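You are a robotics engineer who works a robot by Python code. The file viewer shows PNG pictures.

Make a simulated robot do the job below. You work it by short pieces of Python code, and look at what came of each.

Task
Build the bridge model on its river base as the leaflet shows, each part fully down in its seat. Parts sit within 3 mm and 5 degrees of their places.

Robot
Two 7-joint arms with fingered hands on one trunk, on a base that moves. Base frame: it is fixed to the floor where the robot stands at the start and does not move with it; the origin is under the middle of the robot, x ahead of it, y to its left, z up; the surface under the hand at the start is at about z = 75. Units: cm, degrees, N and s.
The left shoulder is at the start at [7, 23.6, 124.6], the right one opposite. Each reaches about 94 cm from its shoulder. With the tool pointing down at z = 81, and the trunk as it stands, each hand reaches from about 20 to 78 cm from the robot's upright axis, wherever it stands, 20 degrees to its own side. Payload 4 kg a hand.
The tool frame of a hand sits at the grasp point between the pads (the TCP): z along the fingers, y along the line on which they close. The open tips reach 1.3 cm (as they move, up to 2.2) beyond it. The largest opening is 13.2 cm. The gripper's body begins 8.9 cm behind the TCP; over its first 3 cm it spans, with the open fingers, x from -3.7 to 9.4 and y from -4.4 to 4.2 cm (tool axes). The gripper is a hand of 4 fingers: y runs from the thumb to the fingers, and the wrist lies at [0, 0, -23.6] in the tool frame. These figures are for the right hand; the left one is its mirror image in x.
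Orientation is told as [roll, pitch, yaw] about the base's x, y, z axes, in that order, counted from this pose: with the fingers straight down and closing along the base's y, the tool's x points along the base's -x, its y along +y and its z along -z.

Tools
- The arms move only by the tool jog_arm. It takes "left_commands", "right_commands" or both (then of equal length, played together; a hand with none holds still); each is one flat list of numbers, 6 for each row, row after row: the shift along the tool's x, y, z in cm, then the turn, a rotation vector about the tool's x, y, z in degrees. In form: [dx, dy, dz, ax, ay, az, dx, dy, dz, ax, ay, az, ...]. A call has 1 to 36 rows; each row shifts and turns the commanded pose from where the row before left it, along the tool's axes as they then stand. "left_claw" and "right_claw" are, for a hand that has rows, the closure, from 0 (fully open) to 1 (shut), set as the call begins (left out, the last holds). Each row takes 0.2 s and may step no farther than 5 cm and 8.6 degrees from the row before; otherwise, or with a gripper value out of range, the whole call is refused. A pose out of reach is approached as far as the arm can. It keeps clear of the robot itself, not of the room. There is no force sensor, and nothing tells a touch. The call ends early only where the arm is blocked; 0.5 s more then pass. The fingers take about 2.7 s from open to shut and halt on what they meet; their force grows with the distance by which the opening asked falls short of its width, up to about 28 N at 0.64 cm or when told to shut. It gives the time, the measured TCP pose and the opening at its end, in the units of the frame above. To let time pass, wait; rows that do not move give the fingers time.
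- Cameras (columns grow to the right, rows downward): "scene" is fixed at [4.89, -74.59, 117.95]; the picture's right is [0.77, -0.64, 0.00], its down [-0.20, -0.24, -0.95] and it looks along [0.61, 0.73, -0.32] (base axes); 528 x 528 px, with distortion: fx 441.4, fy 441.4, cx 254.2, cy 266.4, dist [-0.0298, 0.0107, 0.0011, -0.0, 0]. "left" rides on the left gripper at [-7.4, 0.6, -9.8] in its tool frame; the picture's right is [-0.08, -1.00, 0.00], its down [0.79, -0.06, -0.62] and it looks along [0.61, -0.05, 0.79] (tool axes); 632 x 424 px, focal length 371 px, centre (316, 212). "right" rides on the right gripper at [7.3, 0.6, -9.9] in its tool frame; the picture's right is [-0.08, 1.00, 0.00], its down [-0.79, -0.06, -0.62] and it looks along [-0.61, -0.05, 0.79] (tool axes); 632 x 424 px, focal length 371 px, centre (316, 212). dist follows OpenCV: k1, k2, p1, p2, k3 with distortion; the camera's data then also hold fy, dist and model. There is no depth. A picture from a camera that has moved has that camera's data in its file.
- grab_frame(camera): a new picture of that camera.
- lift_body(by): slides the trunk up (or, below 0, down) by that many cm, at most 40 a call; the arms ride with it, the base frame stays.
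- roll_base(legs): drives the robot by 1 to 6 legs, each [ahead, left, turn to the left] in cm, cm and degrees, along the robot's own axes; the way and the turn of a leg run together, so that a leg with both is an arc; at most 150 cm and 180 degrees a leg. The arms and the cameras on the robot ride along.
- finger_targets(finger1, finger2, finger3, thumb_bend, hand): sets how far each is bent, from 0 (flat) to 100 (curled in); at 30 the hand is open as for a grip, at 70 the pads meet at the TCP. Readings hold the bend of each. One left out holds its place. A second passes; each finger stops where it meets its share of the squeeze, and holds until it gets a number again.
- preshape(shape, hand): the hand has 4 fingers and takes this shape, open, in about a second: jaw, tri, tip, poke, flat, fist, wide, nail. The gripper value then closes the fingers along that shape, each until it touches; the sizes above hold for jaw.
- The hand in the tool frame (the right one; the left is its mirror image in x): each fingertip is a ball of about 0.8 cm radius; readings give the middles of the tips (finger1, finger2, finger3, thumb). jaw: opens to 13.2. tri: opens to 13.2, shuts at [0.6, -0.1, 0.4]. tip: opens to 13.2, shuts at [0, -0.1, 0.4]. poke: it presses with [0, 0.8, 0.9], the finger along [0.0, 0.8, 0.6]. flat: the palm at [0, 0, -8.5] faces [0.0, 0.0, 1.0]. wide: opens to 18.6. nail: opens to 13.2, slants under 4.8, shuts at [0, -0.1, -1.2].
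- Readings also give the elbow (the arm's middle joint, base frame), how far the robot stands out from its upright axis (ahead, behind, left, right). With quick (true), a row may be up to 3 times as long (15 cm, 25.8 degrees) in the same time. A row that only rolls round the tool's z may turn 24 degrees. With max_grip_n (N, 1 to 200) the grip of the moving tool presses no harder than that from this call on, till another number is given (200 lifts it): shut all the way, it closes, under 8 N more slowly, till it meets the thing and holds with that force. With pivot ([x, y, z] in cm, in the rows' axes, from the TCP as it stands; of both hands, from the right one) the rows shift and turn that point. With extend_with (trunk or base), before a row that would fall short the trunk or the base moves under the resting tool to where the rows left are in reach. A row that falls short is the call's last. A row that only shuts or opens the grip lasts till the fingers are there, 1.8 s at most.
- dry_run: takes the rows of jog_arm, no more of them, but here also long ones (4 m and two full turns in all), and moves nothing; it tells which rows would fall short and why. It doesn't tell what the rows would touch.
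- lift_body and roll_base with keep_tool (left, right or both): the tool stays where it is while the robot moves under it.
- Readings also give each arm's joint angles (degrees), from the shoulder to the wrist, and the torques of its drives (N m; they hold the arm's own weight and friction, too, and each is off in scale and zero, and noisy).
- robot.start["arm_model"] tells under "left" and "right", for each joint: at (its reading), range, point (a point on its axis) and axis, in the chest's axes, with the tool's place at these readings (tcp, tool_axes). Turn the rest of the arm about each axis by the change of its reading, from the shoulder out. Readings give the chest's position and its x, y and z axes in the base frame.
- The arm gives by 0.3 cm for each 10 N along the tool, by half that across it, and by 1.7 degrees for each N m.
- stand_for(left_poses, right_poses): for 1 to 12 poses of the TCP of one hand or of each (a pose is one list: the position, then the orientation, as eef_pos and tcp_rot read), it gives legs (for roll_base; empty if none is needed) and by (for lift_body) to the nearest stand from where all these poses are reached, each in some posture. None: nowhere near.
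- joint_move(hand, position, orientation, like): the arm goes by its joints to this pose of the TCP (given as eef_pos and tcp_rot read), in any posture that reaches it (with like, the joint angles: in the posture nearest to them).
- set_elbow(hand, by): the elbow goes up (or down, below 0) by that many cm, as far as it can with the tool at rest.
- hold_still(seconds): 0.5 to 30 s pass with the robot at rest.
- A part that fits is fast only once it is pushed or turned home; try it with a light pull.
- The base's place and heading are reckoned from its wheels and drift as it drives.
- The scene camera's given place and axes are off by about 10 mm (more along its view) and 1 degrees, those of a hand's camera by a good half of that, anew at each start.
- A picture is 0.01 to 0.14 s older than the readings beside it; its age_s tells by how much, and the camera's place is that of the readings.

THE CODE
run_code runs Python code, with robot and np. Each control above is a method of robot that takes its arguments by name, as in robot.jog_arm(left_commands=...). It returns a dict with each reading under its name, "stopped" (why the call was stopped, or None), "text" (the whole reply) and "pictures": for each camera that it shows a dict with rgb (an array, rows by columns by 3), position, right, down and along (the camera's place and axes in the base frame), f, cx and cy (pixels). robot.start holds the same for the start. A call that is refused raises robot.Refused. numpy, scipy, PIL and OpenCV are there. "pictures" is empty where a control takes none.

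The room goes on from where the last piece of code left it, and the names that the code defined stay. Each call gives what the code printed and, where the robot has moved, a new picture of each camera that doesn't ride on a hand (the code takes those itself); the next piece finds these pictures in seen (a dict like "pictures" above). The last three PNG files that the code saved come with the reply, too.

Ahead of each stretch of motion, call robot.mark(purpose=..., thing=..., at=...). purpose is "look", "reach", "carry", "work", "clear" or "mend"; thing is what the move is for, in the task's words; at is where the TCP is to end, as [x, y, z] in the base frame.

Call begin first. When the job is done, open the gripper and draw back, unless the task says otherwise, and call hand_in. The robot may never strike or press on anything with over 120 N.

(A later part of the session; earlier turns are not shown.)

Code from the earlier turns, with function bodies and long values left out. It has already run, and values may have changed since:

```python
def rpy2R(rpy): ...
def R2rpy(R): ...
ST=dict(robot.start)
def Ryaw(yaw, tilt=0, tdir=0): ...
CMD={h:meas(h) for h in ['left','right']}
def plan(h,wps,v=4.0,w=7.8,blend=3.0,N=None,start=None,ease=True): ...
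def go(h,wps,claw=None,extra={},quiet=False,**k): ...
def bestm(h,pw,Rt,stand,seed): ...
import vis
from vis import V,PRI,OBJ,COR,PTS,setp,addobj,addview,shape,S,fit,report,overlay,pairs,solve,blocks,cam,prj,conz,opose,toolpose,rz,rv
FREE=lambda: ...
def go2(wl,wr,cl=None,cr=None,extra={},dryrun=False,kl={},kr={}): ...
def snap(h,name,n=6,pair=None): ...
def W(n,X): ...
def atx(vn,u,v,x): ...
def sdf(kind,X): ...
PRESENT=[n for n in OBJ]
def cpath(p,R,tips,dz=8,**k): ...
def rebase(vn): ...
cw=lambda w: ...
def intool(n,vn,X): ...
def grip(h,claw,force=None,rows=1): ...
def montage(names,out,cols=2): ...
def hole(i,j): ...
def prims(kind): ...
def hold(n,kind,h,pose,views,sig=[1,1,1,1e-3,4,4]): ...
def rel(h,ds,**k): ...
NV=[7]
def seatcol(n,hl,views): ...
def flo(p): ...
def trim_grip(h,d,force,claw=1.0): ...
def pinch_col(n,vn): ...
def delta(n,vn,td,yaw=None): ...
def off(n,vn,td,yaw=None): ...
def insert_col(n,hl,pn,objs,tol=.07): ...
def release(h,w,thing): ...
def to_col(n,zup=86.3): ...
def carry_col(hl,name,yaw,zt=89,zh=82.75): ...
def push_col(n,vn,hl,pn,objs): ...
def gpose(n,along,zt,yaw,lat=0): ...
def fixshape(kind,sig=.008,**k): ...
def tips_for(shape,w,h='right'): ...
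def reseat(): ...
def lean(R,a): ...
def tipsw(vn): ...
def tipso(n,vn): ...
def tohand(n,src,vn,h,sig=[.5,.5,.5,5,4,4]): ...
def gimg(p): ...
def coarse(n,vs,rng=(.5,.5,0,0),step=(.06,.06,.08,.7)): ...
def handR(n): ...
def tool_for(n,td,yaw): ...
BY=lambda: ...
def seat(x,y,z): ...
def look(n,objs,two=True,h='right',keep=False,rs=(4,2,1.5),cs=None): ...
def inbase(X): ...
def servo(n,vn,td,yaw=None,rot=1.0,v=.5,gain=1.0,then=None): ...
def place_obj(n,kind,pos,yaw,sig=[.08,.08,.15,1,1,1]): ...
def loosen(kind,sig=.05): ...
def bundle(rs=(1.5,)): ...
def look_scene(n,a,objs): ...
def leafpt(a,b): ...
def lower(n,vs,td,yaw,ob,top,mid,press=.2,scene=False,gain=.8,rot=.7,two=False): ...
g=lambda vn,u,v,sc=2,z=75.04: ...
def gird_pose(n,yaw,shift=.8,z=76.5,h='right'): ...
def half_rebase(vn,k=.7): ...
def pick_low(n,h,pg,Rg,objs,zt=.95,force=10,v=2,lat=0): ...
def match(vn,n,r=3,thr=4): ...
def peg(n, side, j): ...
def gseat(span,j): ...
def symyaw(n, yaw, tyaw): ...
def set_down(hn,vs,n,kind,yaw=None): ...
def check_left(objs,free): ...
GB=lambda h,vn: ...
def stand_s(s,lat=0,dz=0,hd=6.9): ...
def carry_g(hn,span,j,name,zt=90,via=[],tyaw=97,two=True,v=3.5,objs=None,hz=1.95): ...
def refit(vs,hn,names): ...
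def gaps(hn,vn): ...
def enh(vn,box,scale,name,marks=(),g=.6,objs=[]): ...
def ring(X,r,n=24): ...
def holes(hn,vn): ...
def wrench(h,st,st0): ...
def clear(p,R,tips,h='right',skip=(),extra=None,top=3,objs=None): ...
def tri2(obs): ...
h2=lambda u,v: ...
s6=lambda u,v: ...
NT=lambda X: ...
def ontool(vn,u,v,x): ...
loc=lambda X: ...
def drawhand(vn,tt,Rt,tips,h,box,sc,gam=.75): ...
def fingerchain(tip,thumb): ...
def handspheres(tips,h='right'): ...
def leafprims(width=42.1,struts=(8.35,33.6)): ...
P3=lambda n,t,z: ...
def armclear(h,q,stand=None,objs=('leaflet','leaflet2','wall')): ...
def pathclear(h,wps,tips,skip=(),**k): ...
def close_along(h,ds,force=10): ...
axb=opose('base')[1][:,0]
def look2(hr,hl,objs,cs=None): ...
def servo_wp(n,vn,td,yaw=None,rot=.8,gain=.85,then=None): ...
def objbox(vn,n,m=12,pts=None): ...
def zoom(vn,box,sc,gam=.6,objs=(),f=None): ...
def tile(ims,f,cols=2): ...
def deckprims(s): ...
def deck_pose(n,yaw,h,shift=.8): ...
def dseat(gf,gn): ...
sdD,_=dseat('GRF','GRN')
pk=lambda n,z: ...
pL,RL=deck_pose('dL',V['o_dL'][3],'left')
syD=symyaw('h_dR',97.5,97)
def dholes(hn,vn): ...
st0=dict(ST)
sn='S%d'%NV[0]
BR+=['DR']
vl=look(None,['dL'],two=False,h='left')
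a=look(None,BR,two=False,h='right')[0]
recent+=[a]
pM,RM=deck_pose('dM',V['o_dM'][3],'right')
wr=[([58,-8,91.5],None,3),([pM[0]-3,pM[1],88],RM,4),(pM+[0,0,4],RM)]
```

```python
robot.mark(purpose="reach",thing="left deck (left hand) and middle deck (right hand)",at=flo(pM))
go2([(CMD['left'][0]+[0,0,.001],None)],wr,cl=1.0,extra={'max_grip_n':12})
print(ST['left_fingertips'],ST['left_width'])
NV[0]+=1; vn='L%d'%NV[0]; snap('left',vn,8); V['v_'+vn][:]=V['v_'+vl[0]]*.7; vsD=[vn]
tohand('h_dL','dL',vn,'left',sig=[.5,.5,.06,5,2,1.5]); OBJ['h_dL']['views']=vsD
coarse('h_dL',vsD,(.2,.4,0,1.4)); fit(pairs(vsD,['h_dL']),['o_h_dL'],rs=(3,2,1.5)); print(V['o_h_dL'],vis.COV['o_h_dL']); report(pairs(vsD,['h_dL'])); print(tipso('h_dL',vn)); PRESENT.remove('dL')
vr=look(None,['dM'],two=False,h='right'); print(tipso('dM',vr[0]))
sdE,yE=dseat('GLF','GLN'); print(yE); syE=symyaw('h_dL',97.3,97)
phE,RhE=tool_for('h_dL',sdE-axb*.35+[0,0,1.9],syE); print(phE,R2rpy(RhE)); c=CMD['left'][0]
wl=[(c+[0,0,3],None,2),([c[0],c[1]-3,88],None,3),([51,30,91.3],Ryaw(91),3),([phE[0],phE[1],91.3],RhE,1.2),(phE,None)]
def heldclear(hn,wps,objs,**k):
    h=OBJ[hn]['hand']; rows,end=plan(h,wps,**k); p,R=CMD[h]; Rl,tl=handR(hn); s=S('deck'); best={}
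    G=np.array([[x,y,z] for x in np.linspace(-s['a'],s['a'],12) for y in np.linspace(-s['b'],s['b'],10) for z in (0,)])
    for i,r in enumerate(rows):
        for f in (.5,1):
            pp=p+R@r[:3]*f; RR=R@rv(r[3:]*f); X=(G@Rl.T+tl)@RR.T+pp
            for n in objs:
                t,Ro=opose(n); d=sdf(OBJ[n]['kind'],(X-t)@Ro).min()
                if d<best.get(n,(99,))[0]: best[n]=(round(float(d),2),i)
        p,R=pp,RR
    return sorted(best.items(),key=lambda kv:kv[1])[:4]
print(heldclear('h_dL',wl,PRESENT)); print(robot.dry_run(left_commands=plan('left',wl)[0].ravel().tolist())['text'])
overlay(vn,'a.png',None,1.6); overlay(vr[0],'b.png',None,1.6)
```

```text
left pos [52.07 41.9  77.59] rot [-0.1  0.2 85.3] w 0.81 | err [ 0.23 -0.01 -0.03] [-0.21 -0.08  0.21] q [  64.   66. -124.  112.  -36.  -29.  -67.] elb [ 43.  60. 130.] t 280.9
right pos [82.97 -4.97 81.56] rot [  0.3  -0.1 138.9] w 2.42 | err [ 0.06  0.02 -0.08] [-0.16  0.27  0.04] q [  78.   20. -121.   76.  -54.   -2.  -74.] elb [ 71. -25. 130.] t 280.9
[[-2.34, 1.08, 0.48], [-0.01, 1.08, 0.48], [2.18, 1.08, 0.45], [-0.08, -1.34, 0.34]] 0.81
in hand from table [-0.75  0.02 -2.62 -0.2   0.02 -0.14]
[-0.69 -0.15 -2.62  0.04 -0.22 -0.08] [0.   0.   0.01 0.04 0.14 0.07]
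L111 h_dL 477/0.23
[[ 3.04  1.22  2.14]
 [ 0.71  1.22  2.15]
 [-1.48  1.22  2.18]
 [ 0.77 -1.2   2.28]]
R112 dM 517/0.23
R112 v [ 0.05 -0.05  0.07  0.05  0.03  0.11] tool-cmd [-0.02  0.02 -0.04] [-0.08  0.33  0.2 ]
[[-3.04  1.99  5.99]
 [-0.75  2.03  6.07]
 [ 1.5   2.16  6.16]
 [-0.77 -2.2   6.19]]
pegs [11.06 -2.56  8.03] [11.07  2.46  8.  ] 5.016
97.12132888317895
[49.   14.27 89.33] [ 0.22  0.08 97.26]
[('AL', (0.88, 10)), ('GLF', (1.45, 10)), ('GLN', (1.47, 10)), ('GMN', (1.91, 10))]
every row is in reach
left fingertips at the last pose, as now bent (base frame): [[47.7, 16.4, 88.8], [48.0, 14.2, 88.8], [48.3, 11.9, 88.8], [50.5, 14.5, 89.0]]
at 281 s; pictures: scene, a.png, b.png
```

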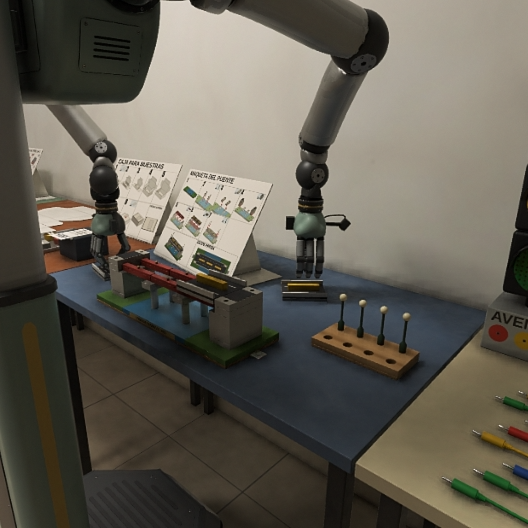

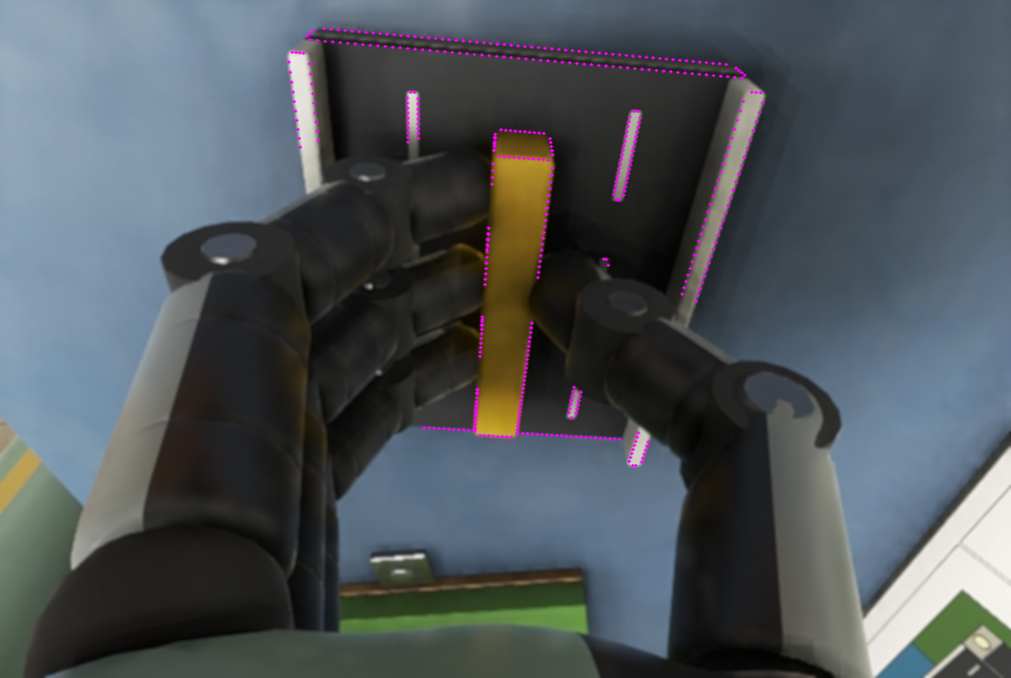

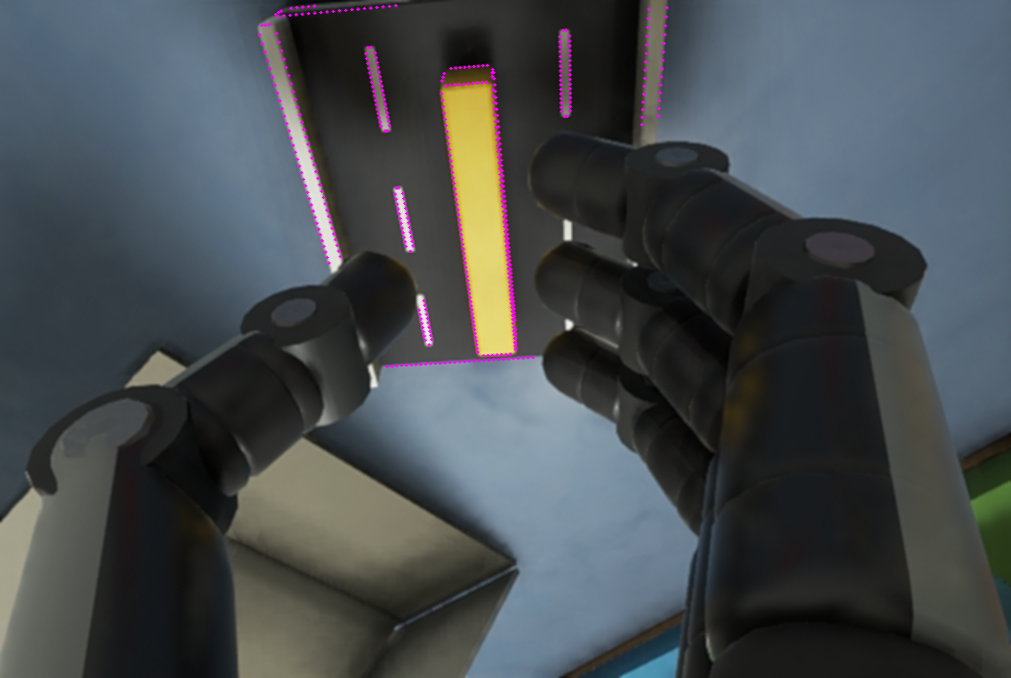

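```python
robot.mark(purpose="carry",thing="left deck",at=flo(phE-[0,0,1.9]))
half_rebase(vr[0],.8)
go2(wl,[(pM+[0,0,2.3],RM,1),(pM+[0,0,.02],None)],kl=dict(v=3))
vr=look(None,['dM'],two=False,h='right'); print(tipso('dM',vr[0]))
PRI['o_h_dL']=(V['o_h_dL'].copy(),np.array([.3,.3,.2,3,3,2]))
b=look('h_dL',BR,two=False,h='left',cs=(.12,.12,0,1.4))[0]; off('h_dL',b,sdE,syE); gaps('h_dL',b); dholes('h_dL',b)
overlay(b,'a.png',None,2)
```

```text
left pos [49.23 14.22 89.24] rot [ 0.5  0.  97.2] w 0.79 | err [ 0.23 -0.05 -0.09] [ 0.04  0.28 -0.06] q [  78.   11. -124.  132.  -70.  -32.   29.] elb [ 65.  36. 129.] t 284.1
right pos [83.05 -5.06 77.61] rot [ -0.2  -0.2 138.7] w 2.46 | err [ 0.14 -0.07 -0.05] [ 0.28  0.02 -0.16] q [  74.   18. -122.   70.  -50.   -2.  -77.] elb [ 71. -23. 127.] t 284.1
R113 dM 522/0.31
R113 v [-0.02  0.03 -0.01 -0.01 -0.    0.1 ] tool-cmd [ 0.01 -0.11 -0.06] [ 0.22 -0.02  0.08]
[[-3.14  2.07  1.97]
 [-0.85  2.1   2.05]
 [ 1.4   2.23  2.13]
 [-0.87 -2.13  2.2 ]]
L114 base 33/0.15; pRF 7/0.92; pRN 8/1.06; CR 93/0.28; AR 1/1.15; AL 67/0.19; GMF 84/0.28; GMN 72/0.42; GRF 4/0.62; GLF 3/0.44; GLN 7/0.42; DR 188/0.22; h_dL 463/0.26
L114 v [-0.02 -0.02  0.07 -0.03  0.02  0.11] tool-cmd [ 0.06 -0.1   0.01] [0.01 0.36 0.06]
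h_dL [-0.7  -0.24 -2.64 -0.12 -2.8  -0.25] +- [0.   0.   0.01 0.04 0.14 0.07]
offset [ 0.18 -0.45  1.89] rot [ 0.51 -2.18 -0.1 ]
ends along the bridge [ 5.2 16. ]
holes [[10.603183690602199, -2.670374795347045, 10.003248494780285], [10.605654951034971, 2.3258566488568984, 9.80917312586505]]
at 284 s; pictures: scene, a.png
```

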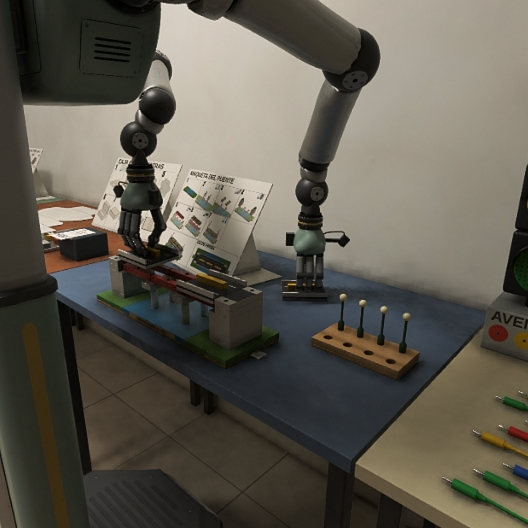

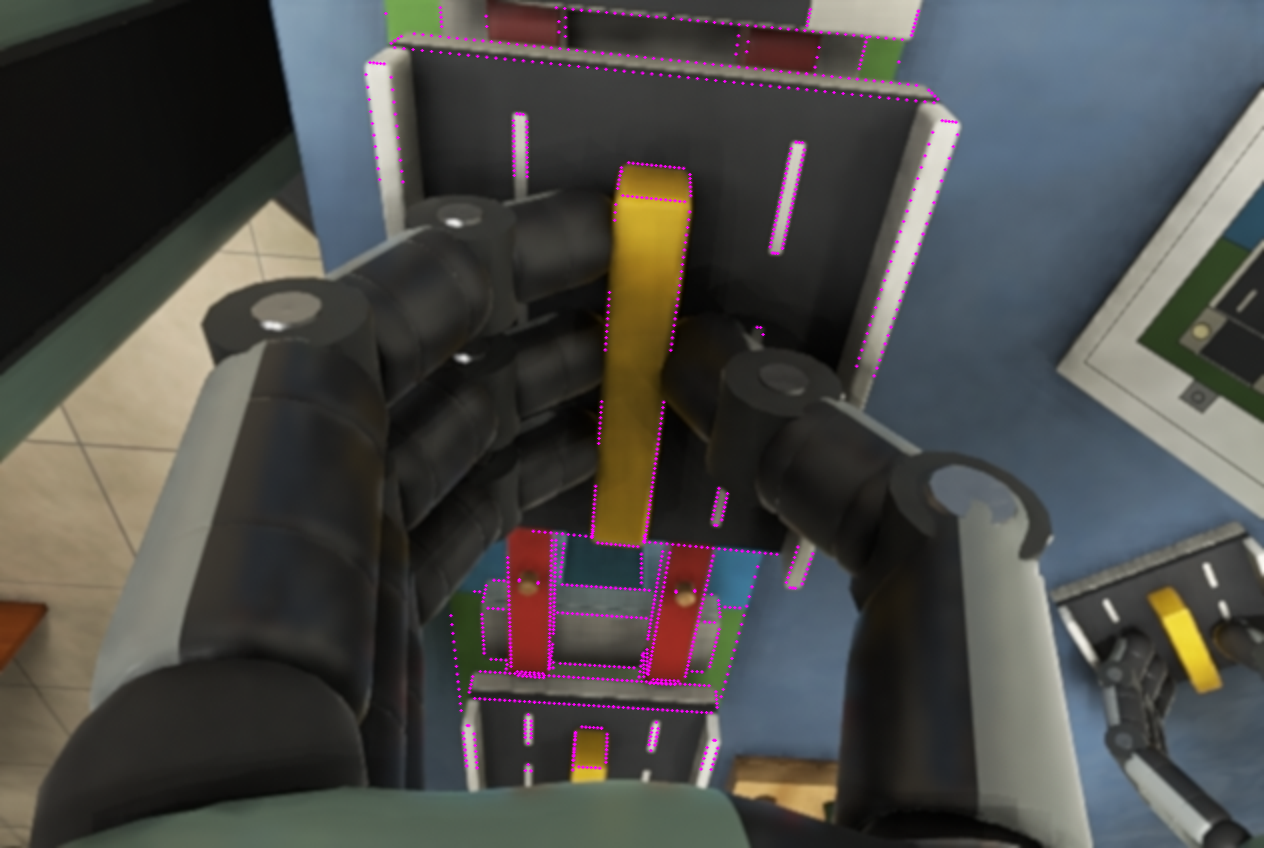

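```python
go2(servo_wp('h_dL',b,sdE-axb*.22+[0,0,1.6],syE,gain=1,rot=1,then=np.array([0,0,-.78])),[(CMD['right'][0]+[0,0,.001],None)],cr=1.0,extra={'max_grip_n':12},kl=dict(v=.35,w=1.2))
print(ST['right_fingertips'],ST['right_width'])
b=look('h_dL',BR,two=False,h='left')[0]; off('h_dL',b,sdE,syE); gaps('h_dL',b); dholes('h_dL',b); st0=dict(ST)
NV[0]+=1; vn='R%d'%NV[0]; snap('right',vn,8); V['v_'+vn][:]=V['v_'+vr[0]]*.7; vsD=[vn]
tohand('h_dM','dM',vn,'right',sig=[.5,.5,.06,5,2,1.5]); OBJ['h_dM']['views']=vsD
coarse('h_dM',vsD,(.2,.4,0,1.4)); fit(pairs(vsD,['h_dM']),['o_h_dM'],rs=(3,2,1.5)); print(V['o_h_dM'],vis.COV['o_h_dM']); report(pairs(vsD,['h_dM'])); print(tipso('h_dM',vn)); PRESENT.remove('dM'); vM=vn
```

```text
left servo d [-0.15  0.23 -0.29] rot [-0.51  2.18  0.1 ]
left pos [48.99 14.64 88.22] rot [ 2.3  0.4 97.3] w 0.78 | err [ 0.04  0.12 -0.04] [-0.08 -0.16 -0.07] q [  77.   14. -124.  131.  -67.  -32.   24.] elb [ 64.  38. 129.] t 286.1
right pos [83.06 -5.06 77.57] rot [ -0.2  -0.1 138.7] w 0.87 | err [ 0.15 -0.07 -0.09] [ 0.22 -0.06 -0.16] q [  74.   18. -122.   70.  -50.   -3.  -77.] elb [ 71. -23. 128.] t 286.1
[[2.36, 1.07, 0.52], [0.08, 1.11, 0.48], [-2.25, 1.04, 0.54], [0.04, -1.43, 0.22]] 0.87
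L115 base 46/0.16; pRF 13/0.87; pRN 13/0.84; CR 97/0.17; AL 101/0.11; GMF 102/0.22; GMN 77/0.49; GRF 5/0.61; DR 136/0.38; h_dL 470/0.23
L115 v [ 0.02  0.    0.04 -0.13  0.06  0.13] tool-cmd [-0.01  0.1   0.05] [-0.23 -0.04  0.02]
h_dL [-0.7  -0.22 -2.64 -0.14 -1.52 -0.36] +- [0.   0.   0.01 0.04 0.14 0.07]
offset [-0.04 -0.03  0.86] rot [-0.3   0.89 -0.06]
ends along the bridge [ 5.65 16.45]
holes [[11.047528216626786, -2.504004953414772, 8.833377883388087], [11.0464767375623, 2.495351405015481, 8.913595685743408]]
in hand from table [ 0.89 -0.06 -2.53 -0.04  0.19  0.07]
[ 0.89 -0.06 -2.53 -0.06  0.07  0.12] [0.   0.   0.01 0.04 0.13 0.07]
R116 h_dM 451/0.32
[[-3.25  1.13  2.  ]
 [-0.97  1.17  2.04]
 [ 1.36  1.11  1.99]
 [-0.93 -1.36  2.31]]
at 286 s; pictures: scene
```

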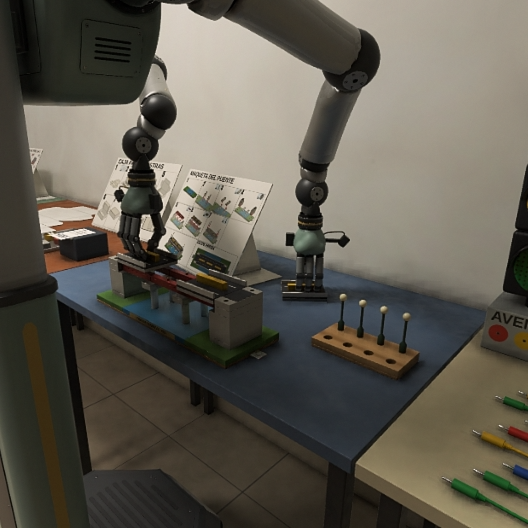

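```python
go('left',servo_wp('h_dL',b,sdE-axb*.02+[0,0,.84],syE,gain=.8,rot=.6,then=np.array([0,0,-.52])),v=.25,w=3)
b=look('h_dL',BR,two=False,h='left')[0]; e,r=off('h_dL',b,sdE,syE); gaps('h_dL',b); dholes('h_dL',b); print(wrench('left',ST,st0))
```

```text
left servo d [ 0.04  0.01 -0.02] rot [ 0.18 -0.53  0.04]
left pos [49.07 14.56 87.58] rot [ 2.   0.  97.3] w 0.78 | err [ 0.11  0.04 -0.14] [ 0.18  0.13 -0.11] q [  76.   14. -125.  130.  -67.  -32.   24.] elb [ 64.  37. 128.] t 287.0
L117 base 46/0.21; pRF 14/1.05; pRN 14/1.02; CR 101/0.23; AL 107/0.21; GMF 113/0.24; GMN 78/0.45; GRF 4/0.54; DR 112/0.56; h_dL 432/0.24
L117 v [ 0.06 -0.02  0.09 -0.02  0.05  0.07] tool-cmd [0.03 0.04 0.06] [ 0.1   0.2  -0.02]
h_dL [-0.7  -0.22 -2.64 -0.17 -1.42 -0.36] +- [0.   0.   0.01 0.04 0.14 0.07]
offset [ 0.02 -0.07  0.33] rot [ 0.2   0.69 -0.09]
ends along the bridge [ 5.59 16.39]
holes [[10.993948604056477, -2.5628025767344362, 8.316979710566065], [10.994967335150276, 2.436865652509372, 8.37456929015348]]
(array([-0.28,  0.03, -1.28]), array([-0.89, -0.07,  0.13, -0.2 , -0.02,  0.06,  0.01]))
at 287 s; pictures: scene
```

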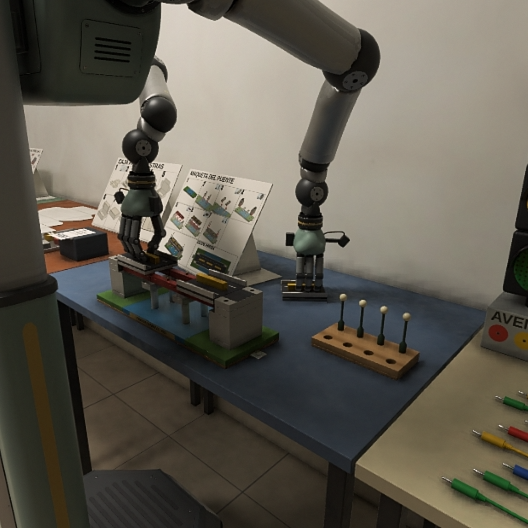

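```python
robot.mark(purpose="work",thing="left deck: press home",at=flo(CMD['left'][0]-[0,0,.4]))
go('left',[(CMD['left'][0]+axb*.03+[0,0,-.47],None)],v=.25)
b=look('h_dL',BR,two=False,h='left')[0]; e,r=off('h_dL',b,sdE,syE); gaps('h_dL',b); dholes('h_dL',b); print(wrench('left',ST,st0))
overlay(b,'a.png',None,2,objs=[])
```

```text
left pos [49.1  14.53 87.36] rot [ 2.   0.  97.3] w 0.79 | err [ 0.15 -0.02  0.11] [ 0.18  0.13 -0.11] q [  76.   14. -125.  129.  -67.  -33.   23.] elb [ 64.  38. 128.] t 288.2
L118 base 55/0.14; pRF 14/1.10; pRN 14/1.02; CR 103/0.25; AR 1/0.19; AL 111/0.18; GMF 120/0.21; GMN 85/0.49; GRF 7/0.24; DR 106/0.46; h_dL 424/0.24
L118 v [ 0.01 -0.01  0.03 -0.08  0.07  0.05] tool-cmd [-0.01  0.02  0.18] [ 0.09  0.19 -0.06]
h_dL [-0.71 -0.23 -2.59 -0.1  -1.84  0.04] +- [0.   0.   0.01 0.04 0.14 0.07]
offset [-0.01 -0.06  0.03] rot [-0.15  0.22 -0.05]
ends along the bridge [ 5.61 16.41]
holes [[11.007954022926057, -2.5337774013722316, 8.033564511252385], [11.006097946937306, 2.4661790056604143, 8.0543607309851]]
(array([ 0.26, -0.56, -5.45]), array([-1.29, -0.51, -0.04, -1.39,  0.09, -0.09,  0.12]))
at 288 s; pictures: scene, a.png
```

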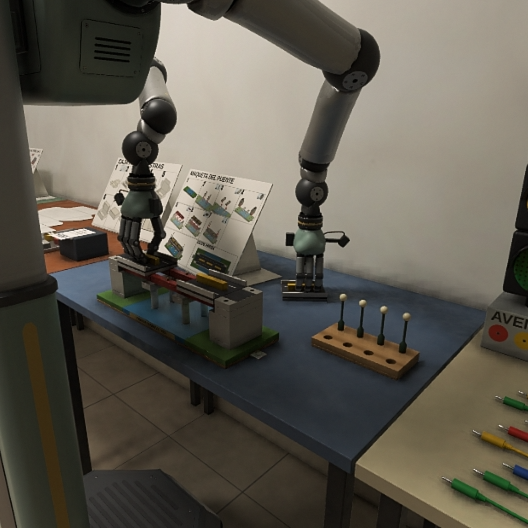

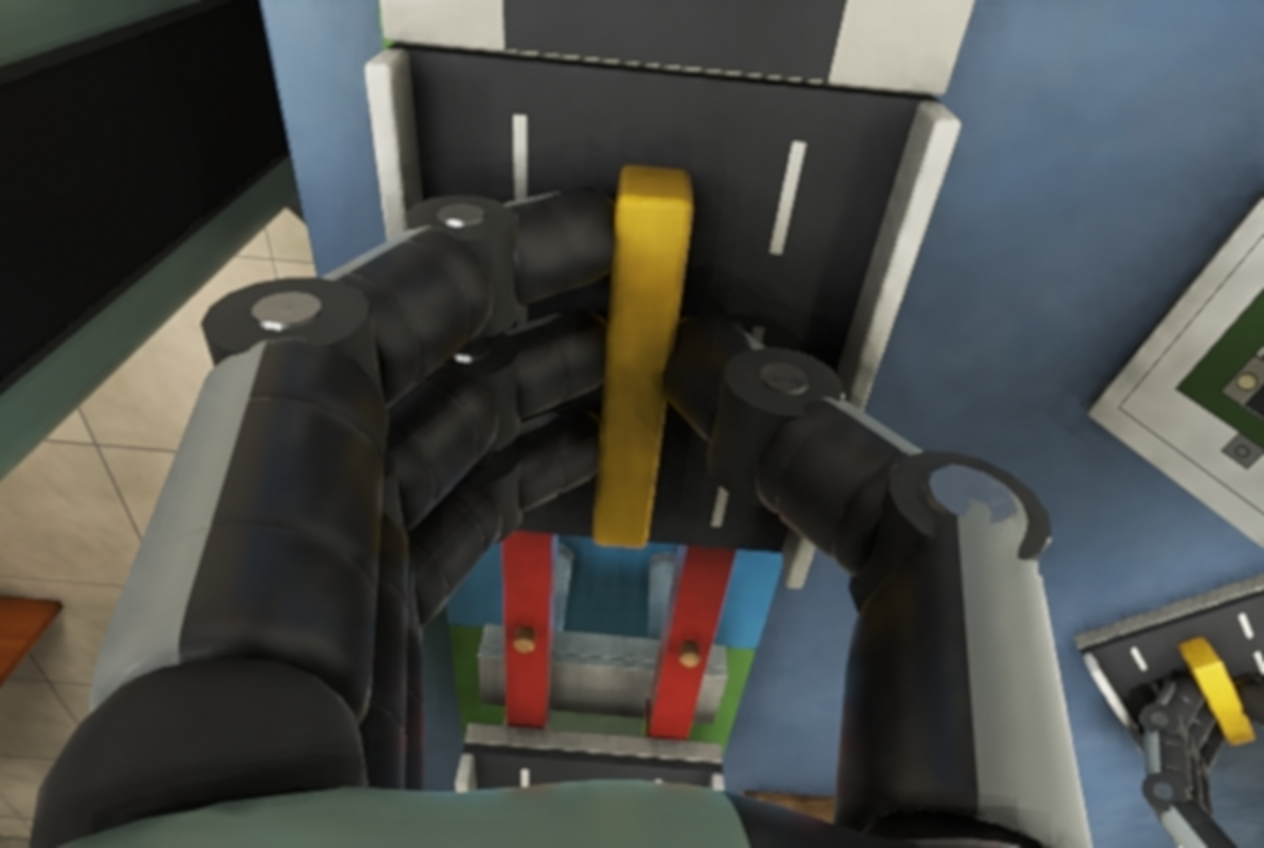

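```python
set_down('h_dL',[b],'DL','deck'); BR+=['DL']
release('left',2.7,'left deck'); go('left',[(CMD['left'][0]+[0,0,3.5],None)],v=2)
b=look(None,BR,two=False,h='left')[0]; recent+=[b]
for n in ['GMN','GMF','CR','CL','DR']:
    OBJ[n]['views']=[v for v in OBJ[n]['views'] if v in ('R110','L114','L115',b)]; PRI['o_'+n]=(V['o_'+n].copy(),np.array([.04,.04,.02,.3,.3,.3]))
for n in ['pRF','pRN','pLF','pLN']:
    OBJ[n]['views']=[v for v in OBJ[n]['views'] if v in ('R110','L114','L115',b)]; PRI['o_'+n]=(V['o_'+n].copy(),np.array([.04,.04,.02,.5,.8,.8]))
vv=['R110','L114','L115',b]; nm=['GMN','GMF','CR','CL','DR','DL','pRF','pRN','pLF','pLN']
fit([p for p in pairs(vv) if not OBJ[p[1]]['hand']],['v_'+v for v in vv]+['o_'+n for n in nm],rs=(2,1.5,1.5)); report(pairs([b,'R110']))
for n in nm: print(n,inbase(W(n,[0,0,0])),V['o_'+n][3:])
sdM,yM=dseat('GMF','GMN'); print(yM); overlay(b,'a.png',None,2)
```

```text
left pos [49.05 14.45 87.35] rot [ 1.9  0.1 97.3] w 3.08 | err [ 0.1 -0.1  0.1] [ 0.09  0.01 -0.11] q [  76.   14. -125.  129.  -67.  -33.   23.] elb [ 64.  38. 128.] t 289.9
[[-2.35, 2.02, 0.46], [-0.03, 2.05, 0.55], [2.31, 2.09, 0.42], [0.0, -2.7, 0.25]] [62.0, 62.0, 62.0, 59.0]
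left pos [49.   14.63 90.77] rot [ 2.   0.1 97.4] w 2.7 | err [0.05 0.08 0.02] [ 0.08  0.11 -0.01] q [  80.   13. -122.  135.  -70.  -29.   29.] elb [ 65.  37. 131.] t 291.1
L119 base 59/0.24; pRF 11/0.92; pRN 11/0.93; CR 95/0.19; AL 76/0.37; GMF 94/0.24; GMN 82/0.44; GRF 5/1.04; DR 240/0.17; DL 566/0.23
L119 v [ 0.05 -0.05  0.05  0.05 -0.01  0.03] tool-cmd [-0.07  0.02  0.08] [0.12 0.11 0.04]
R110 base 65/0.17; pLF 13/0.11; pLN 13/0.35; CL 105/0.12; AR 29/0.28; AL 49/0.13; GMF 132/0.16; GMN 89/0.23; GLF 63/0.19; GLN 44/0.19; DR 537/0.27
L119 base 60/0.14; pRF 11/0.32; pRN 11/0.12; CR 93/0.14; AL 79/0.19; GMF 94/0.16; GMN 85/0.17; GRF 5/1.04; GRN 1/0.74; DR 231/0.21; DL 567/0.23
GMN [0.01 2.45 6.44] [96.7   0.28 -0.42]
GMF [-0.01 -2.61  6.44] [96.81  0.17 -0.1 ]
CR [-5.5  -0.02  5.05] [96.88 -0.38 -0.13]
CL [ 5.55 -0.11  5.05] [97.25 -0.41  0.07]
DR [-10.95   0.06   8.06] [97.01 -0.29 -0.16]
DL [11.02 -0.04  8.03] [97.15 -0.02  0.06]
pRF [-5.47 -2.53  0.03] [-0.   -0.06  0.06]
pRN [-5.48  2.49  0.02] [ 0.   -0.35  0.29]
pLF [ 5.47 -2.55 -0.  ] [ 0.   -0.16 -0.05]
pLN [ 5.46  2.46 -0.  ] [-0.   -0.22 -0.04]
pegs [-0.01 -2.6   7.98] [0.01 2.47 7.98] 5.069
97.02987765267552
at 291 s; pictures: scene, a.png
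```

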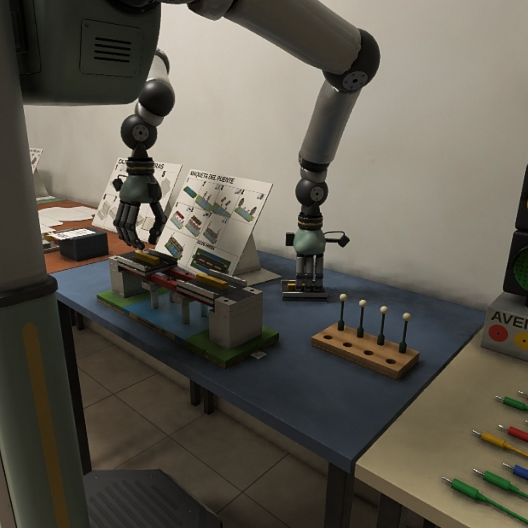

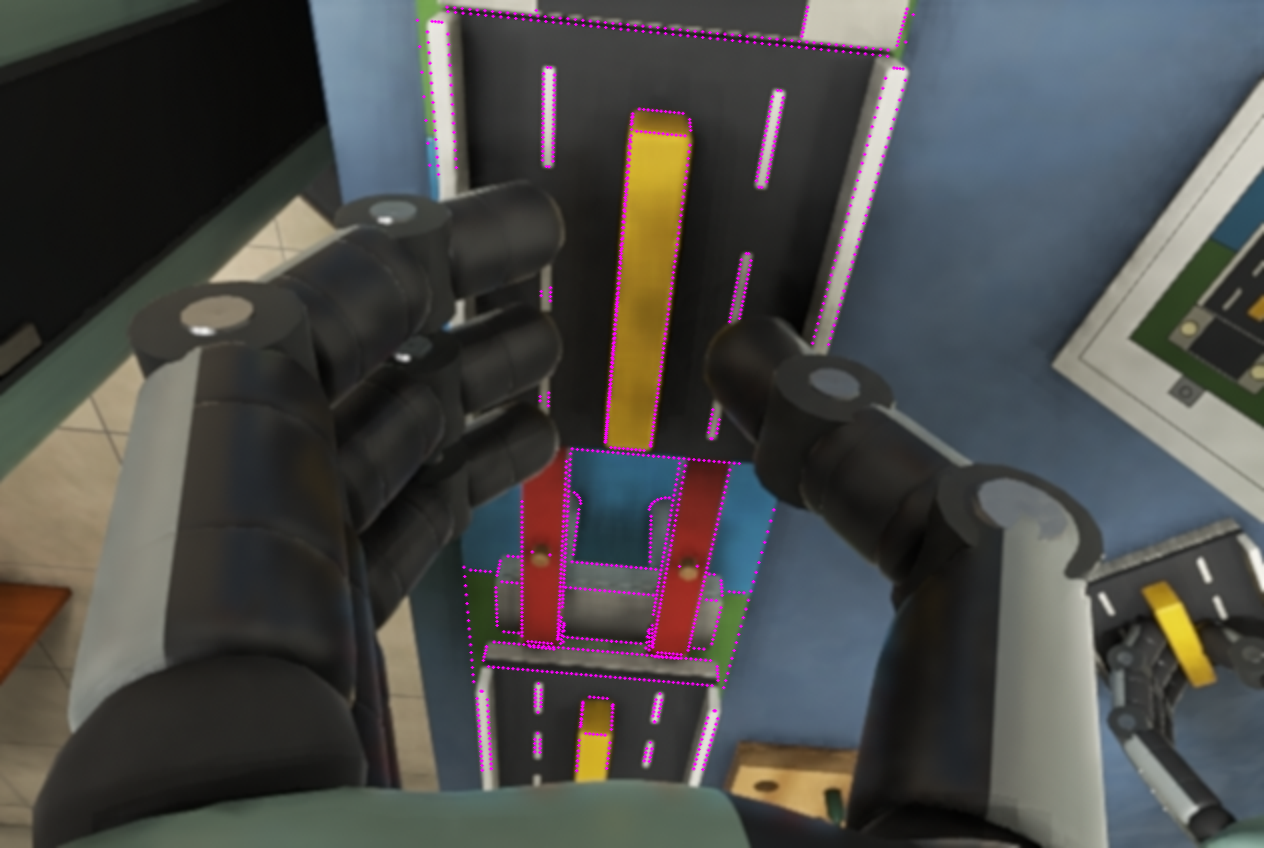

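```python
half_rebase(vM,.7); syM=symyaw('h_dM',97.1,97)
phM,RhM=tool_for('h_dM',sdM+axb*.02+[0,0,2.75],syM); print(phM,R2rpy(RhM)); c=CMD['right'][0]
wr=[(c+[0,0,3],None,2),([c[0]-4,c[1],87],None,3),([66,-1.5,91.5],Ryaw(112),3),([phM[0],phM[1],91.7],RhM,1.),(phM,None)]
Rpark=vis.rpy2R([0,22,97]) if hasattr(vis,'rpy2R') else rpy2R([0,22,97])
wl=[([50,20,92],None,2),([52.5,37,91],Rpark)]
print(heldclear('h_dM',wr,PRESENT,v=3)); print(pathclear('right',wr,np.array(ST['right_fingertips']),v=3)); print(pathclear('left',wl,tips_for('jaw',13.2,'left')))
go2(wl,wr,dryrun=True,kr=dict(v=3)); print(robot.dry_run(right_commands=plan('right',wr+[(phM-[0,0,3],None)])[0].ravel().tolist())['text'])
print(bestm('right',phM,RhM,(28,3.33,7,14),[72,31,-123,135,-69,-40,10]))
```

```text
[50.63  2.1  90.05] [-0.07 -0.12 97.16]
[('DR', (0.57, 15)), ('DL', (0.57, 15)), ('GMF', (2.32, 15)), ('GMN', (2.32, 15))]
(16, [('table', (1.89, 0)), ('DR', (3.34, 12)), ('GMN', (3.74, 15)), ('GMF', (3.81, 15)), ('GRN', (4.5, 15))])
(7, [('DL', (3.72, 0)), ('AL', (4.66, 2)), ('GLN', (6.19, 0)), ('GLF', (6.2, 0)), ('CL', (7.77, 0))])
16 every row is in reach
left fingertips at the last pose, as now bent (base frame): [[50.3, 38.7, 89.7], [50.6, 36.6, 90.6], [50.8, 34.5, 91.4], [54.9, 37.2, 90.7]]
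right fingertips at the last pose, as now bent (base frame): [[49.8, -0.2, 89.4], [49.5, 2.1, 89.4], [49.2, 4.4, 89.4], [52.0, 2.4, 89.7]]
right hand would fall short: row 11 (row 11: the arm would meet the other arm; short by 2.5 cm and 2.0 degrees; another posture of the arm reaches the last pose; with extend_with the robot looks for a place from which the rows are in reach)
right fingertips at the last pose, as now bent (base frame): [[49.8, -0.2, 86.4], [49.5, 2.1, 86.4], [49.3, 4.4, 86.4], [52.0, 2.4, 86.6]]
(np.float64(15.180764708217097), array([  80.04,    3.18, -122.9 ,  128.82,  -68.82,  -28.34,   32.96]))
at 291 s; pictures: scene
```

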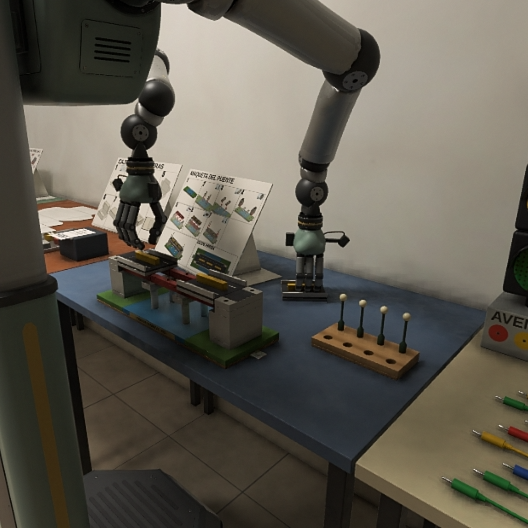

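```python
robot.mark(purpose="carry",thing="middle deck",at=flo(phM-[0,0,2.75]))
go2(wl,wr,cl=0.0,kr=dict(v=3))
PRI['o_h_dM']=(V['o_h_dM'].copy(),np.array([.3,.3,.2,3,3,2]))
vs=look('h_dM',BR,two=True,h='right',cs=(.12,.12,0,1.4)); a=vs[0]; off('h_dM',a,sdM,syM); gaps('h_dM',a); dholes('h_dM',a)
overlay(a,'a.png',None,2); overlay(vs[1],'b.png',(150,60,480,390),3.5)
```

```text
left pos [52.53 37.   91.21] rot [ 0.1 21.9 96.9] w 13.16 | err [0.03 0.   0.21] [ 0.09  0.1  -0.14] q [  80.   86. -122.  127.  -43.   -6.  -60.] elb [ 33.  62. 136.] t 295.2
right pos [50.81  2.23 89.98] rot [-0.3  0.  97.4] w 0.86 | err [ 0.18  0.13 -0.07] [-0.09 -0.24  0.24] q [  79.    4. -122.  129.  -71.  -29.   33.] elb [ 72. -15. 130.] t 295.2
L120 base 155/0.17; CR 20/0.22; CL 8/0.64; AR 45/0.62; AL 288/0.26; GMF 6/0.80; GMN 7/0.83; h_dM 159/0.35; DL 233/0.25
R120 CR 4/0.02; AL 103/0.14; GMF 1/0.45; DR 5/0.71; h_dM 406/0.33; DL 330/0.17
R120 v [-0.05  0.04  0.05 -0.    0.01  0.  ] tool-cmd [-0.    0.09 -0.08] [-0.06 -0.21  0.24]
h_dM [ 0.89 -0.06 -2.54  0.14 -0.38  0.23] +- [0.   0.   0.01 0.03 0.12 0.08]
offset [0.   0.11 2.65] rot [-0.11 -0.67  0.44]
ends along the bridge [-5.29  5.51]
holes [[0.12134752608731514, -2.583407463656073, 10.661182990306179], [0.09382919868779384, 2.4161897153158494, 10.603992172221785]]
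at 295 s; pictures: scene, a.png, b.png
```

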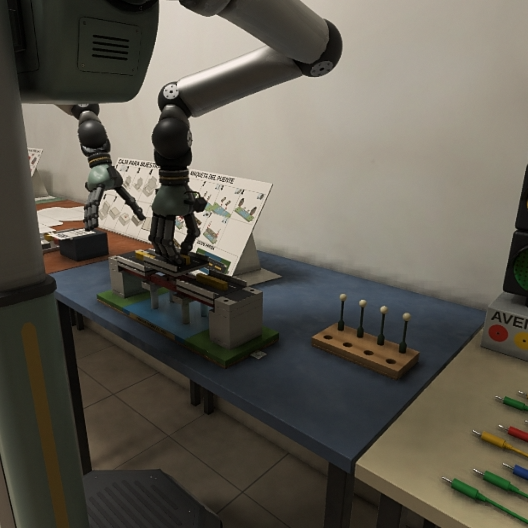

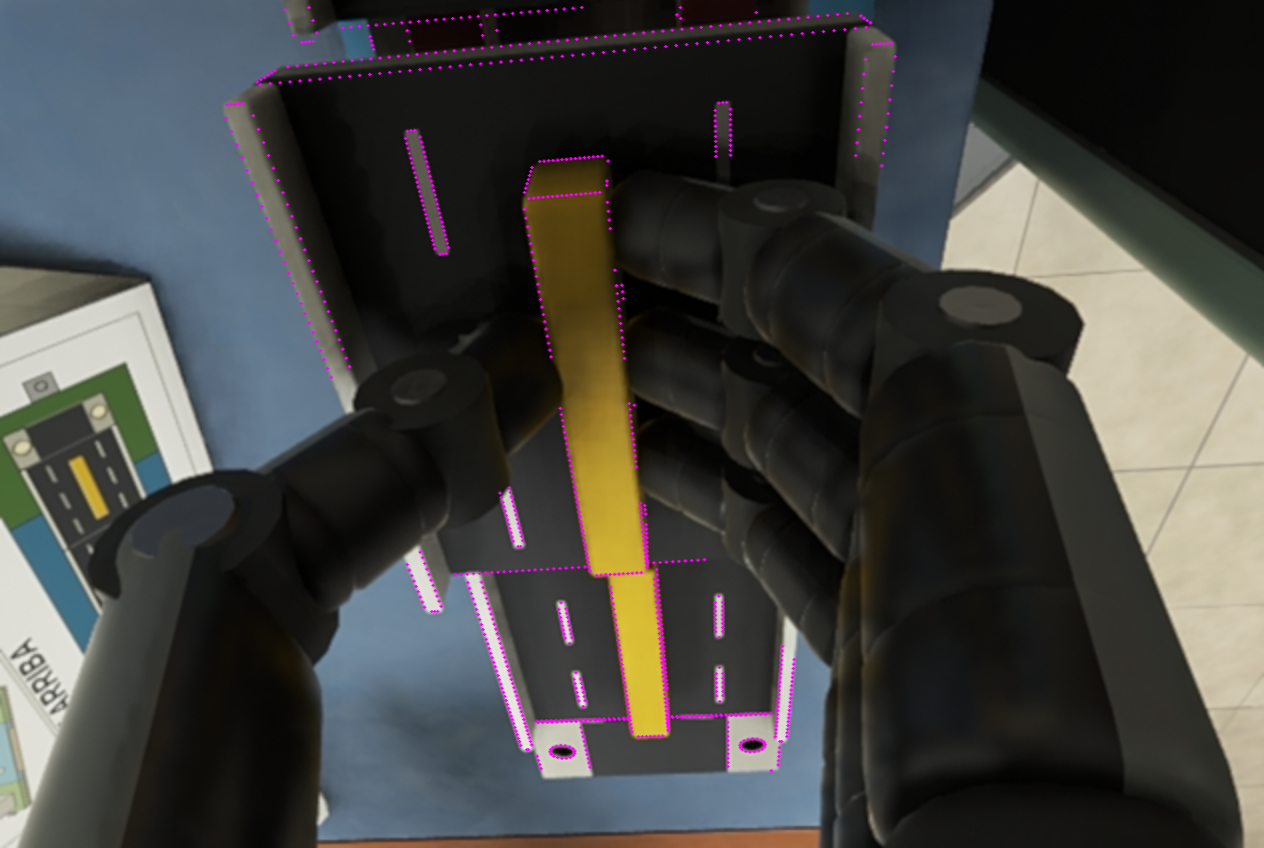

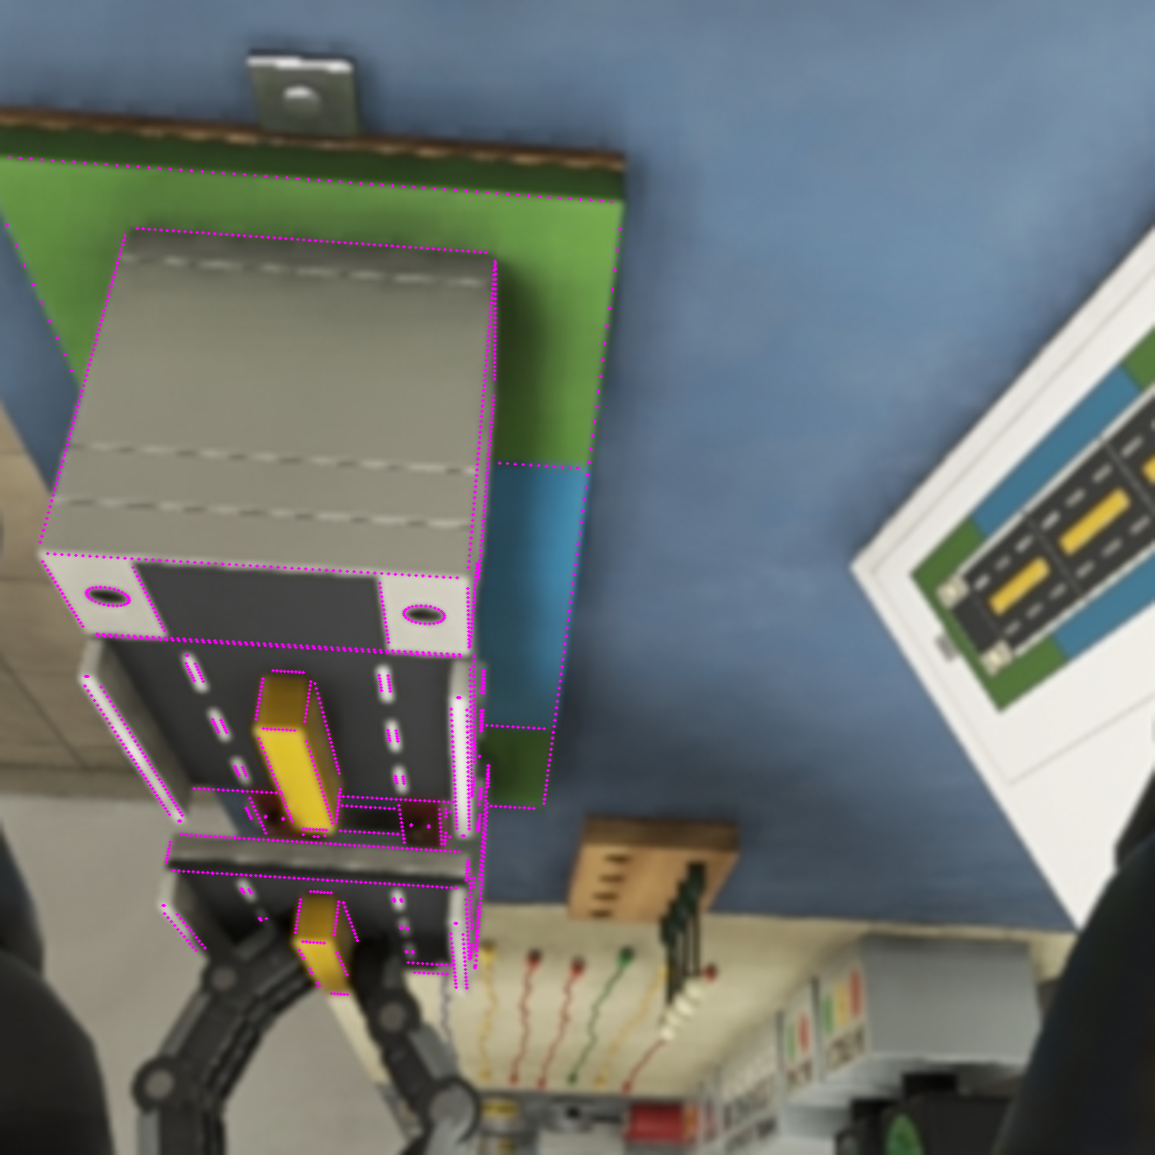

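```python
go('right',servo_wp('h_dM',a,sdM+axb*.02+[0,0,2.4],syM,gain=.9,rot=.85),v=.25,w=3)
vs=look('h_dM',BR,two=True,h='right'); a=vs[0]; e,r=off('h_dM',a,sdM,syM); dholes('h_dM',a); st0=dict(ST)
def corners(n,vn=None):
    t,R=opose(n,vn); return sorted([np.round(inbase(t+R@[i*5.41,j*4.49,0])[:2],2).tolist() for i in(-1,1) for j in(-1,1)])
print(corners('DR')[2:],corners('h_dM',a),corners('DL')[:2])
```

```text
right servo d [-0.   -0.08 -0.25] rot [ 0.09  0.57 -0.37]
right pos [50.71  2.2  89.73] rot [ 0.2 -0.3 96.8] w 0.86 | err [ 0.06  0.19 -0.07] [ 0.05 -0.28  0.01] q [  78.    5. -122.  129.  -70.  -30.   32.] elb [ 71. -15. 130.] t 296.0
L121 base 155/0.16; CR 20/0.16; CL 11/0.74; AR 46/0.61; AL 294/0.25; GMF 5/0.88; GMN 5/1.10; DR 7/0.35; h_dM 159/0.37; DL 223/0.27
R121 CR 3/0.08; AL 100/0.22; GMF 1/0.38; DR 18/0.29; h_dM 427/0.31; DL 331/0.20
R121 v [ 0.02  0.04 -0.04 -0.08 -0.02  0.03] tool-cmd [-0.06  0.19 -0.07] [-0.06 -0.34  0.11]
h_dM [ 0.89 -0.06 -2.54  0.17 -0.28  0.14] +- [0.   0.   0.01 0.03 0.12 0.07]
offset [-0.06  0.13  2.41] rot [ 0.06 -0.12 -0.03]
holes [[0.1304760720632603, -2.5304654335221732, 10.401195792582575], [0.1442686203872987, 2.469502597928105, 10.38981817921462]]
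[[-5.56, -4.45], [-5.53, 4.53]] [[-5.28, -4.51], [-5.26, 4.47], [5.53, -4.54], [5.56, 4.44]] [[5.6, -4.53], [5.61, 4.45]]
at 296 s; pictures: scene
```

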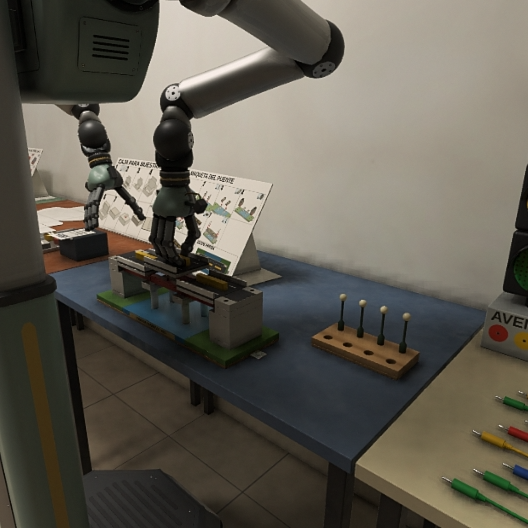

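```python
go('right',servo_wp('h_dM',a,sdM+axb*.01+[0,0,2.38],syM,gain=.9,rot=0,then=np.array([0,0,-.5])),v=.25,w=3)
vs=look('h_dM',BR,two=True,h='right'); a=vs[0]; e,r=off('h_dM',a,sdM,syM); dholes('h_dM',a); print(corners('h_dM',a),wrench('right',ST,st0))
```

```text
right servo d [ 0.05 -0.11 -0.03] rot [-0.  0.  0.]
right pos [50.68  2.07 89.12] rot [ 0.1 -0.3 96.8] w 0.86 | err [-0.02  0.17 -0.14] [ 0.06 -0.38  0.01] q [  78.    5. -122.  128.  -70.  -30.   31.] elb [ 72. -16. 130.] t 297.0
L122 base 154/0.15; CR 10/0.43; CL 12/0.79; AR 49/0.68; AL 291/0.27; GMF 3/0.18; GMN 2/1.04; DR 7/0.69; h_dM 149/0.41; DL 226/0.26
R122 AL 69/0.20; DR 25/0.18; h_dM 428/0.31; DL 376/0.24
R122 v [ 0.07  0.02 -0.01 -0.08 -0.06  0.01] tool-cmd [-0.08  0.19 -0.11] [-0.06 -0.39  0.03]
h_dM [ 0.89 -0.06 -2.54  0.18 -0.27  0.13] +- [0.   0.   0.01 0.04 0.12 0.08]
offset [-0.02  0.02  1.85] rot [ 0.07 -0.16 -0.1 ]
holes [[0.009541844732766251, -2.5517806619652705, 9.837896760860493], [0.028855277780199768, 2.44816083200655, 9.823334887258929]]
[[-5.41, -4.52], [-5.37, 4.46], [5.41, -4.56], [5.45, 4.42]] (array([-0.18,  0.41, -0.74]), array([-0.5 , -0.16,  0.1 ,  0.04,  0.08, -0.05, -0.09]))
at 297 s; pictures: scene
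```

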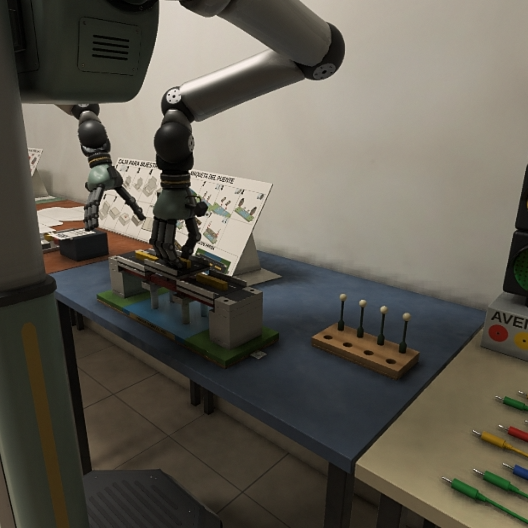

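```python
go('right',[(CMD['right'][0]+[0,0,-1.05],None)],v=.35)
vs=look('h_dM',BR,two=True,h='right'); a=vs[0]; e,r=off('h_dM',a,sdM,syM); dholes('h_dM',a); print(corners('h_dM',a),wrench('right',ST,st0))
```

```text
right pos [50.63  2.09 88.06] rot [ 0.1 -0.3 96.8] w 0.86 | err [-0.07  0.19 -0.15] [ 0.06 -0.38  0.01] q [  76.    6. -123.  126.  -69.  -31.   29.] elb [ 71. -16. 129.] t 298.3
L123 base 154/0.14; CR 4/0.97; CL 12/0.74; AR 53/0.64; AL 290/0.26; DR 27/0.26; h_dM 111/0.31; DL 214/0.27
R123 AL 21/0.49; DR 32/0.39; h_dM 392/0.34; DL 350/0.21
R123 v [ 0.02  0.01  0.07  0.04 -0.01 -0.01] tool-cmd [-0.13  0.11 -0.09] [ 0.01 -0.36  0.06]
h_dM [ 0.9  -0.06 -2.55  0.18 -0.32  0.06] +- [0.01 0.   0.01 0.04 0.13 0.08]
offset [-0.08 -0.05  0.81] rot [ 0.21 -0.17 -0.08]
holes [[-0.05021215873400105, -2.484915026233173, 8.800866767756991], [-0.03267163526290147, 2.5150258129655523, 8.7840164102191]]
[[-5.47, -4.46], [-5.44, 4.52], [5.35, -4.49], [5.38, 4.49]] (array([-0.4 ,  0.51, -4.26]), array([-1.44,  0.31, -0.64, -0.16,  0.13, -0.07, -0.14]))
at 298 s; pictures: scene
```

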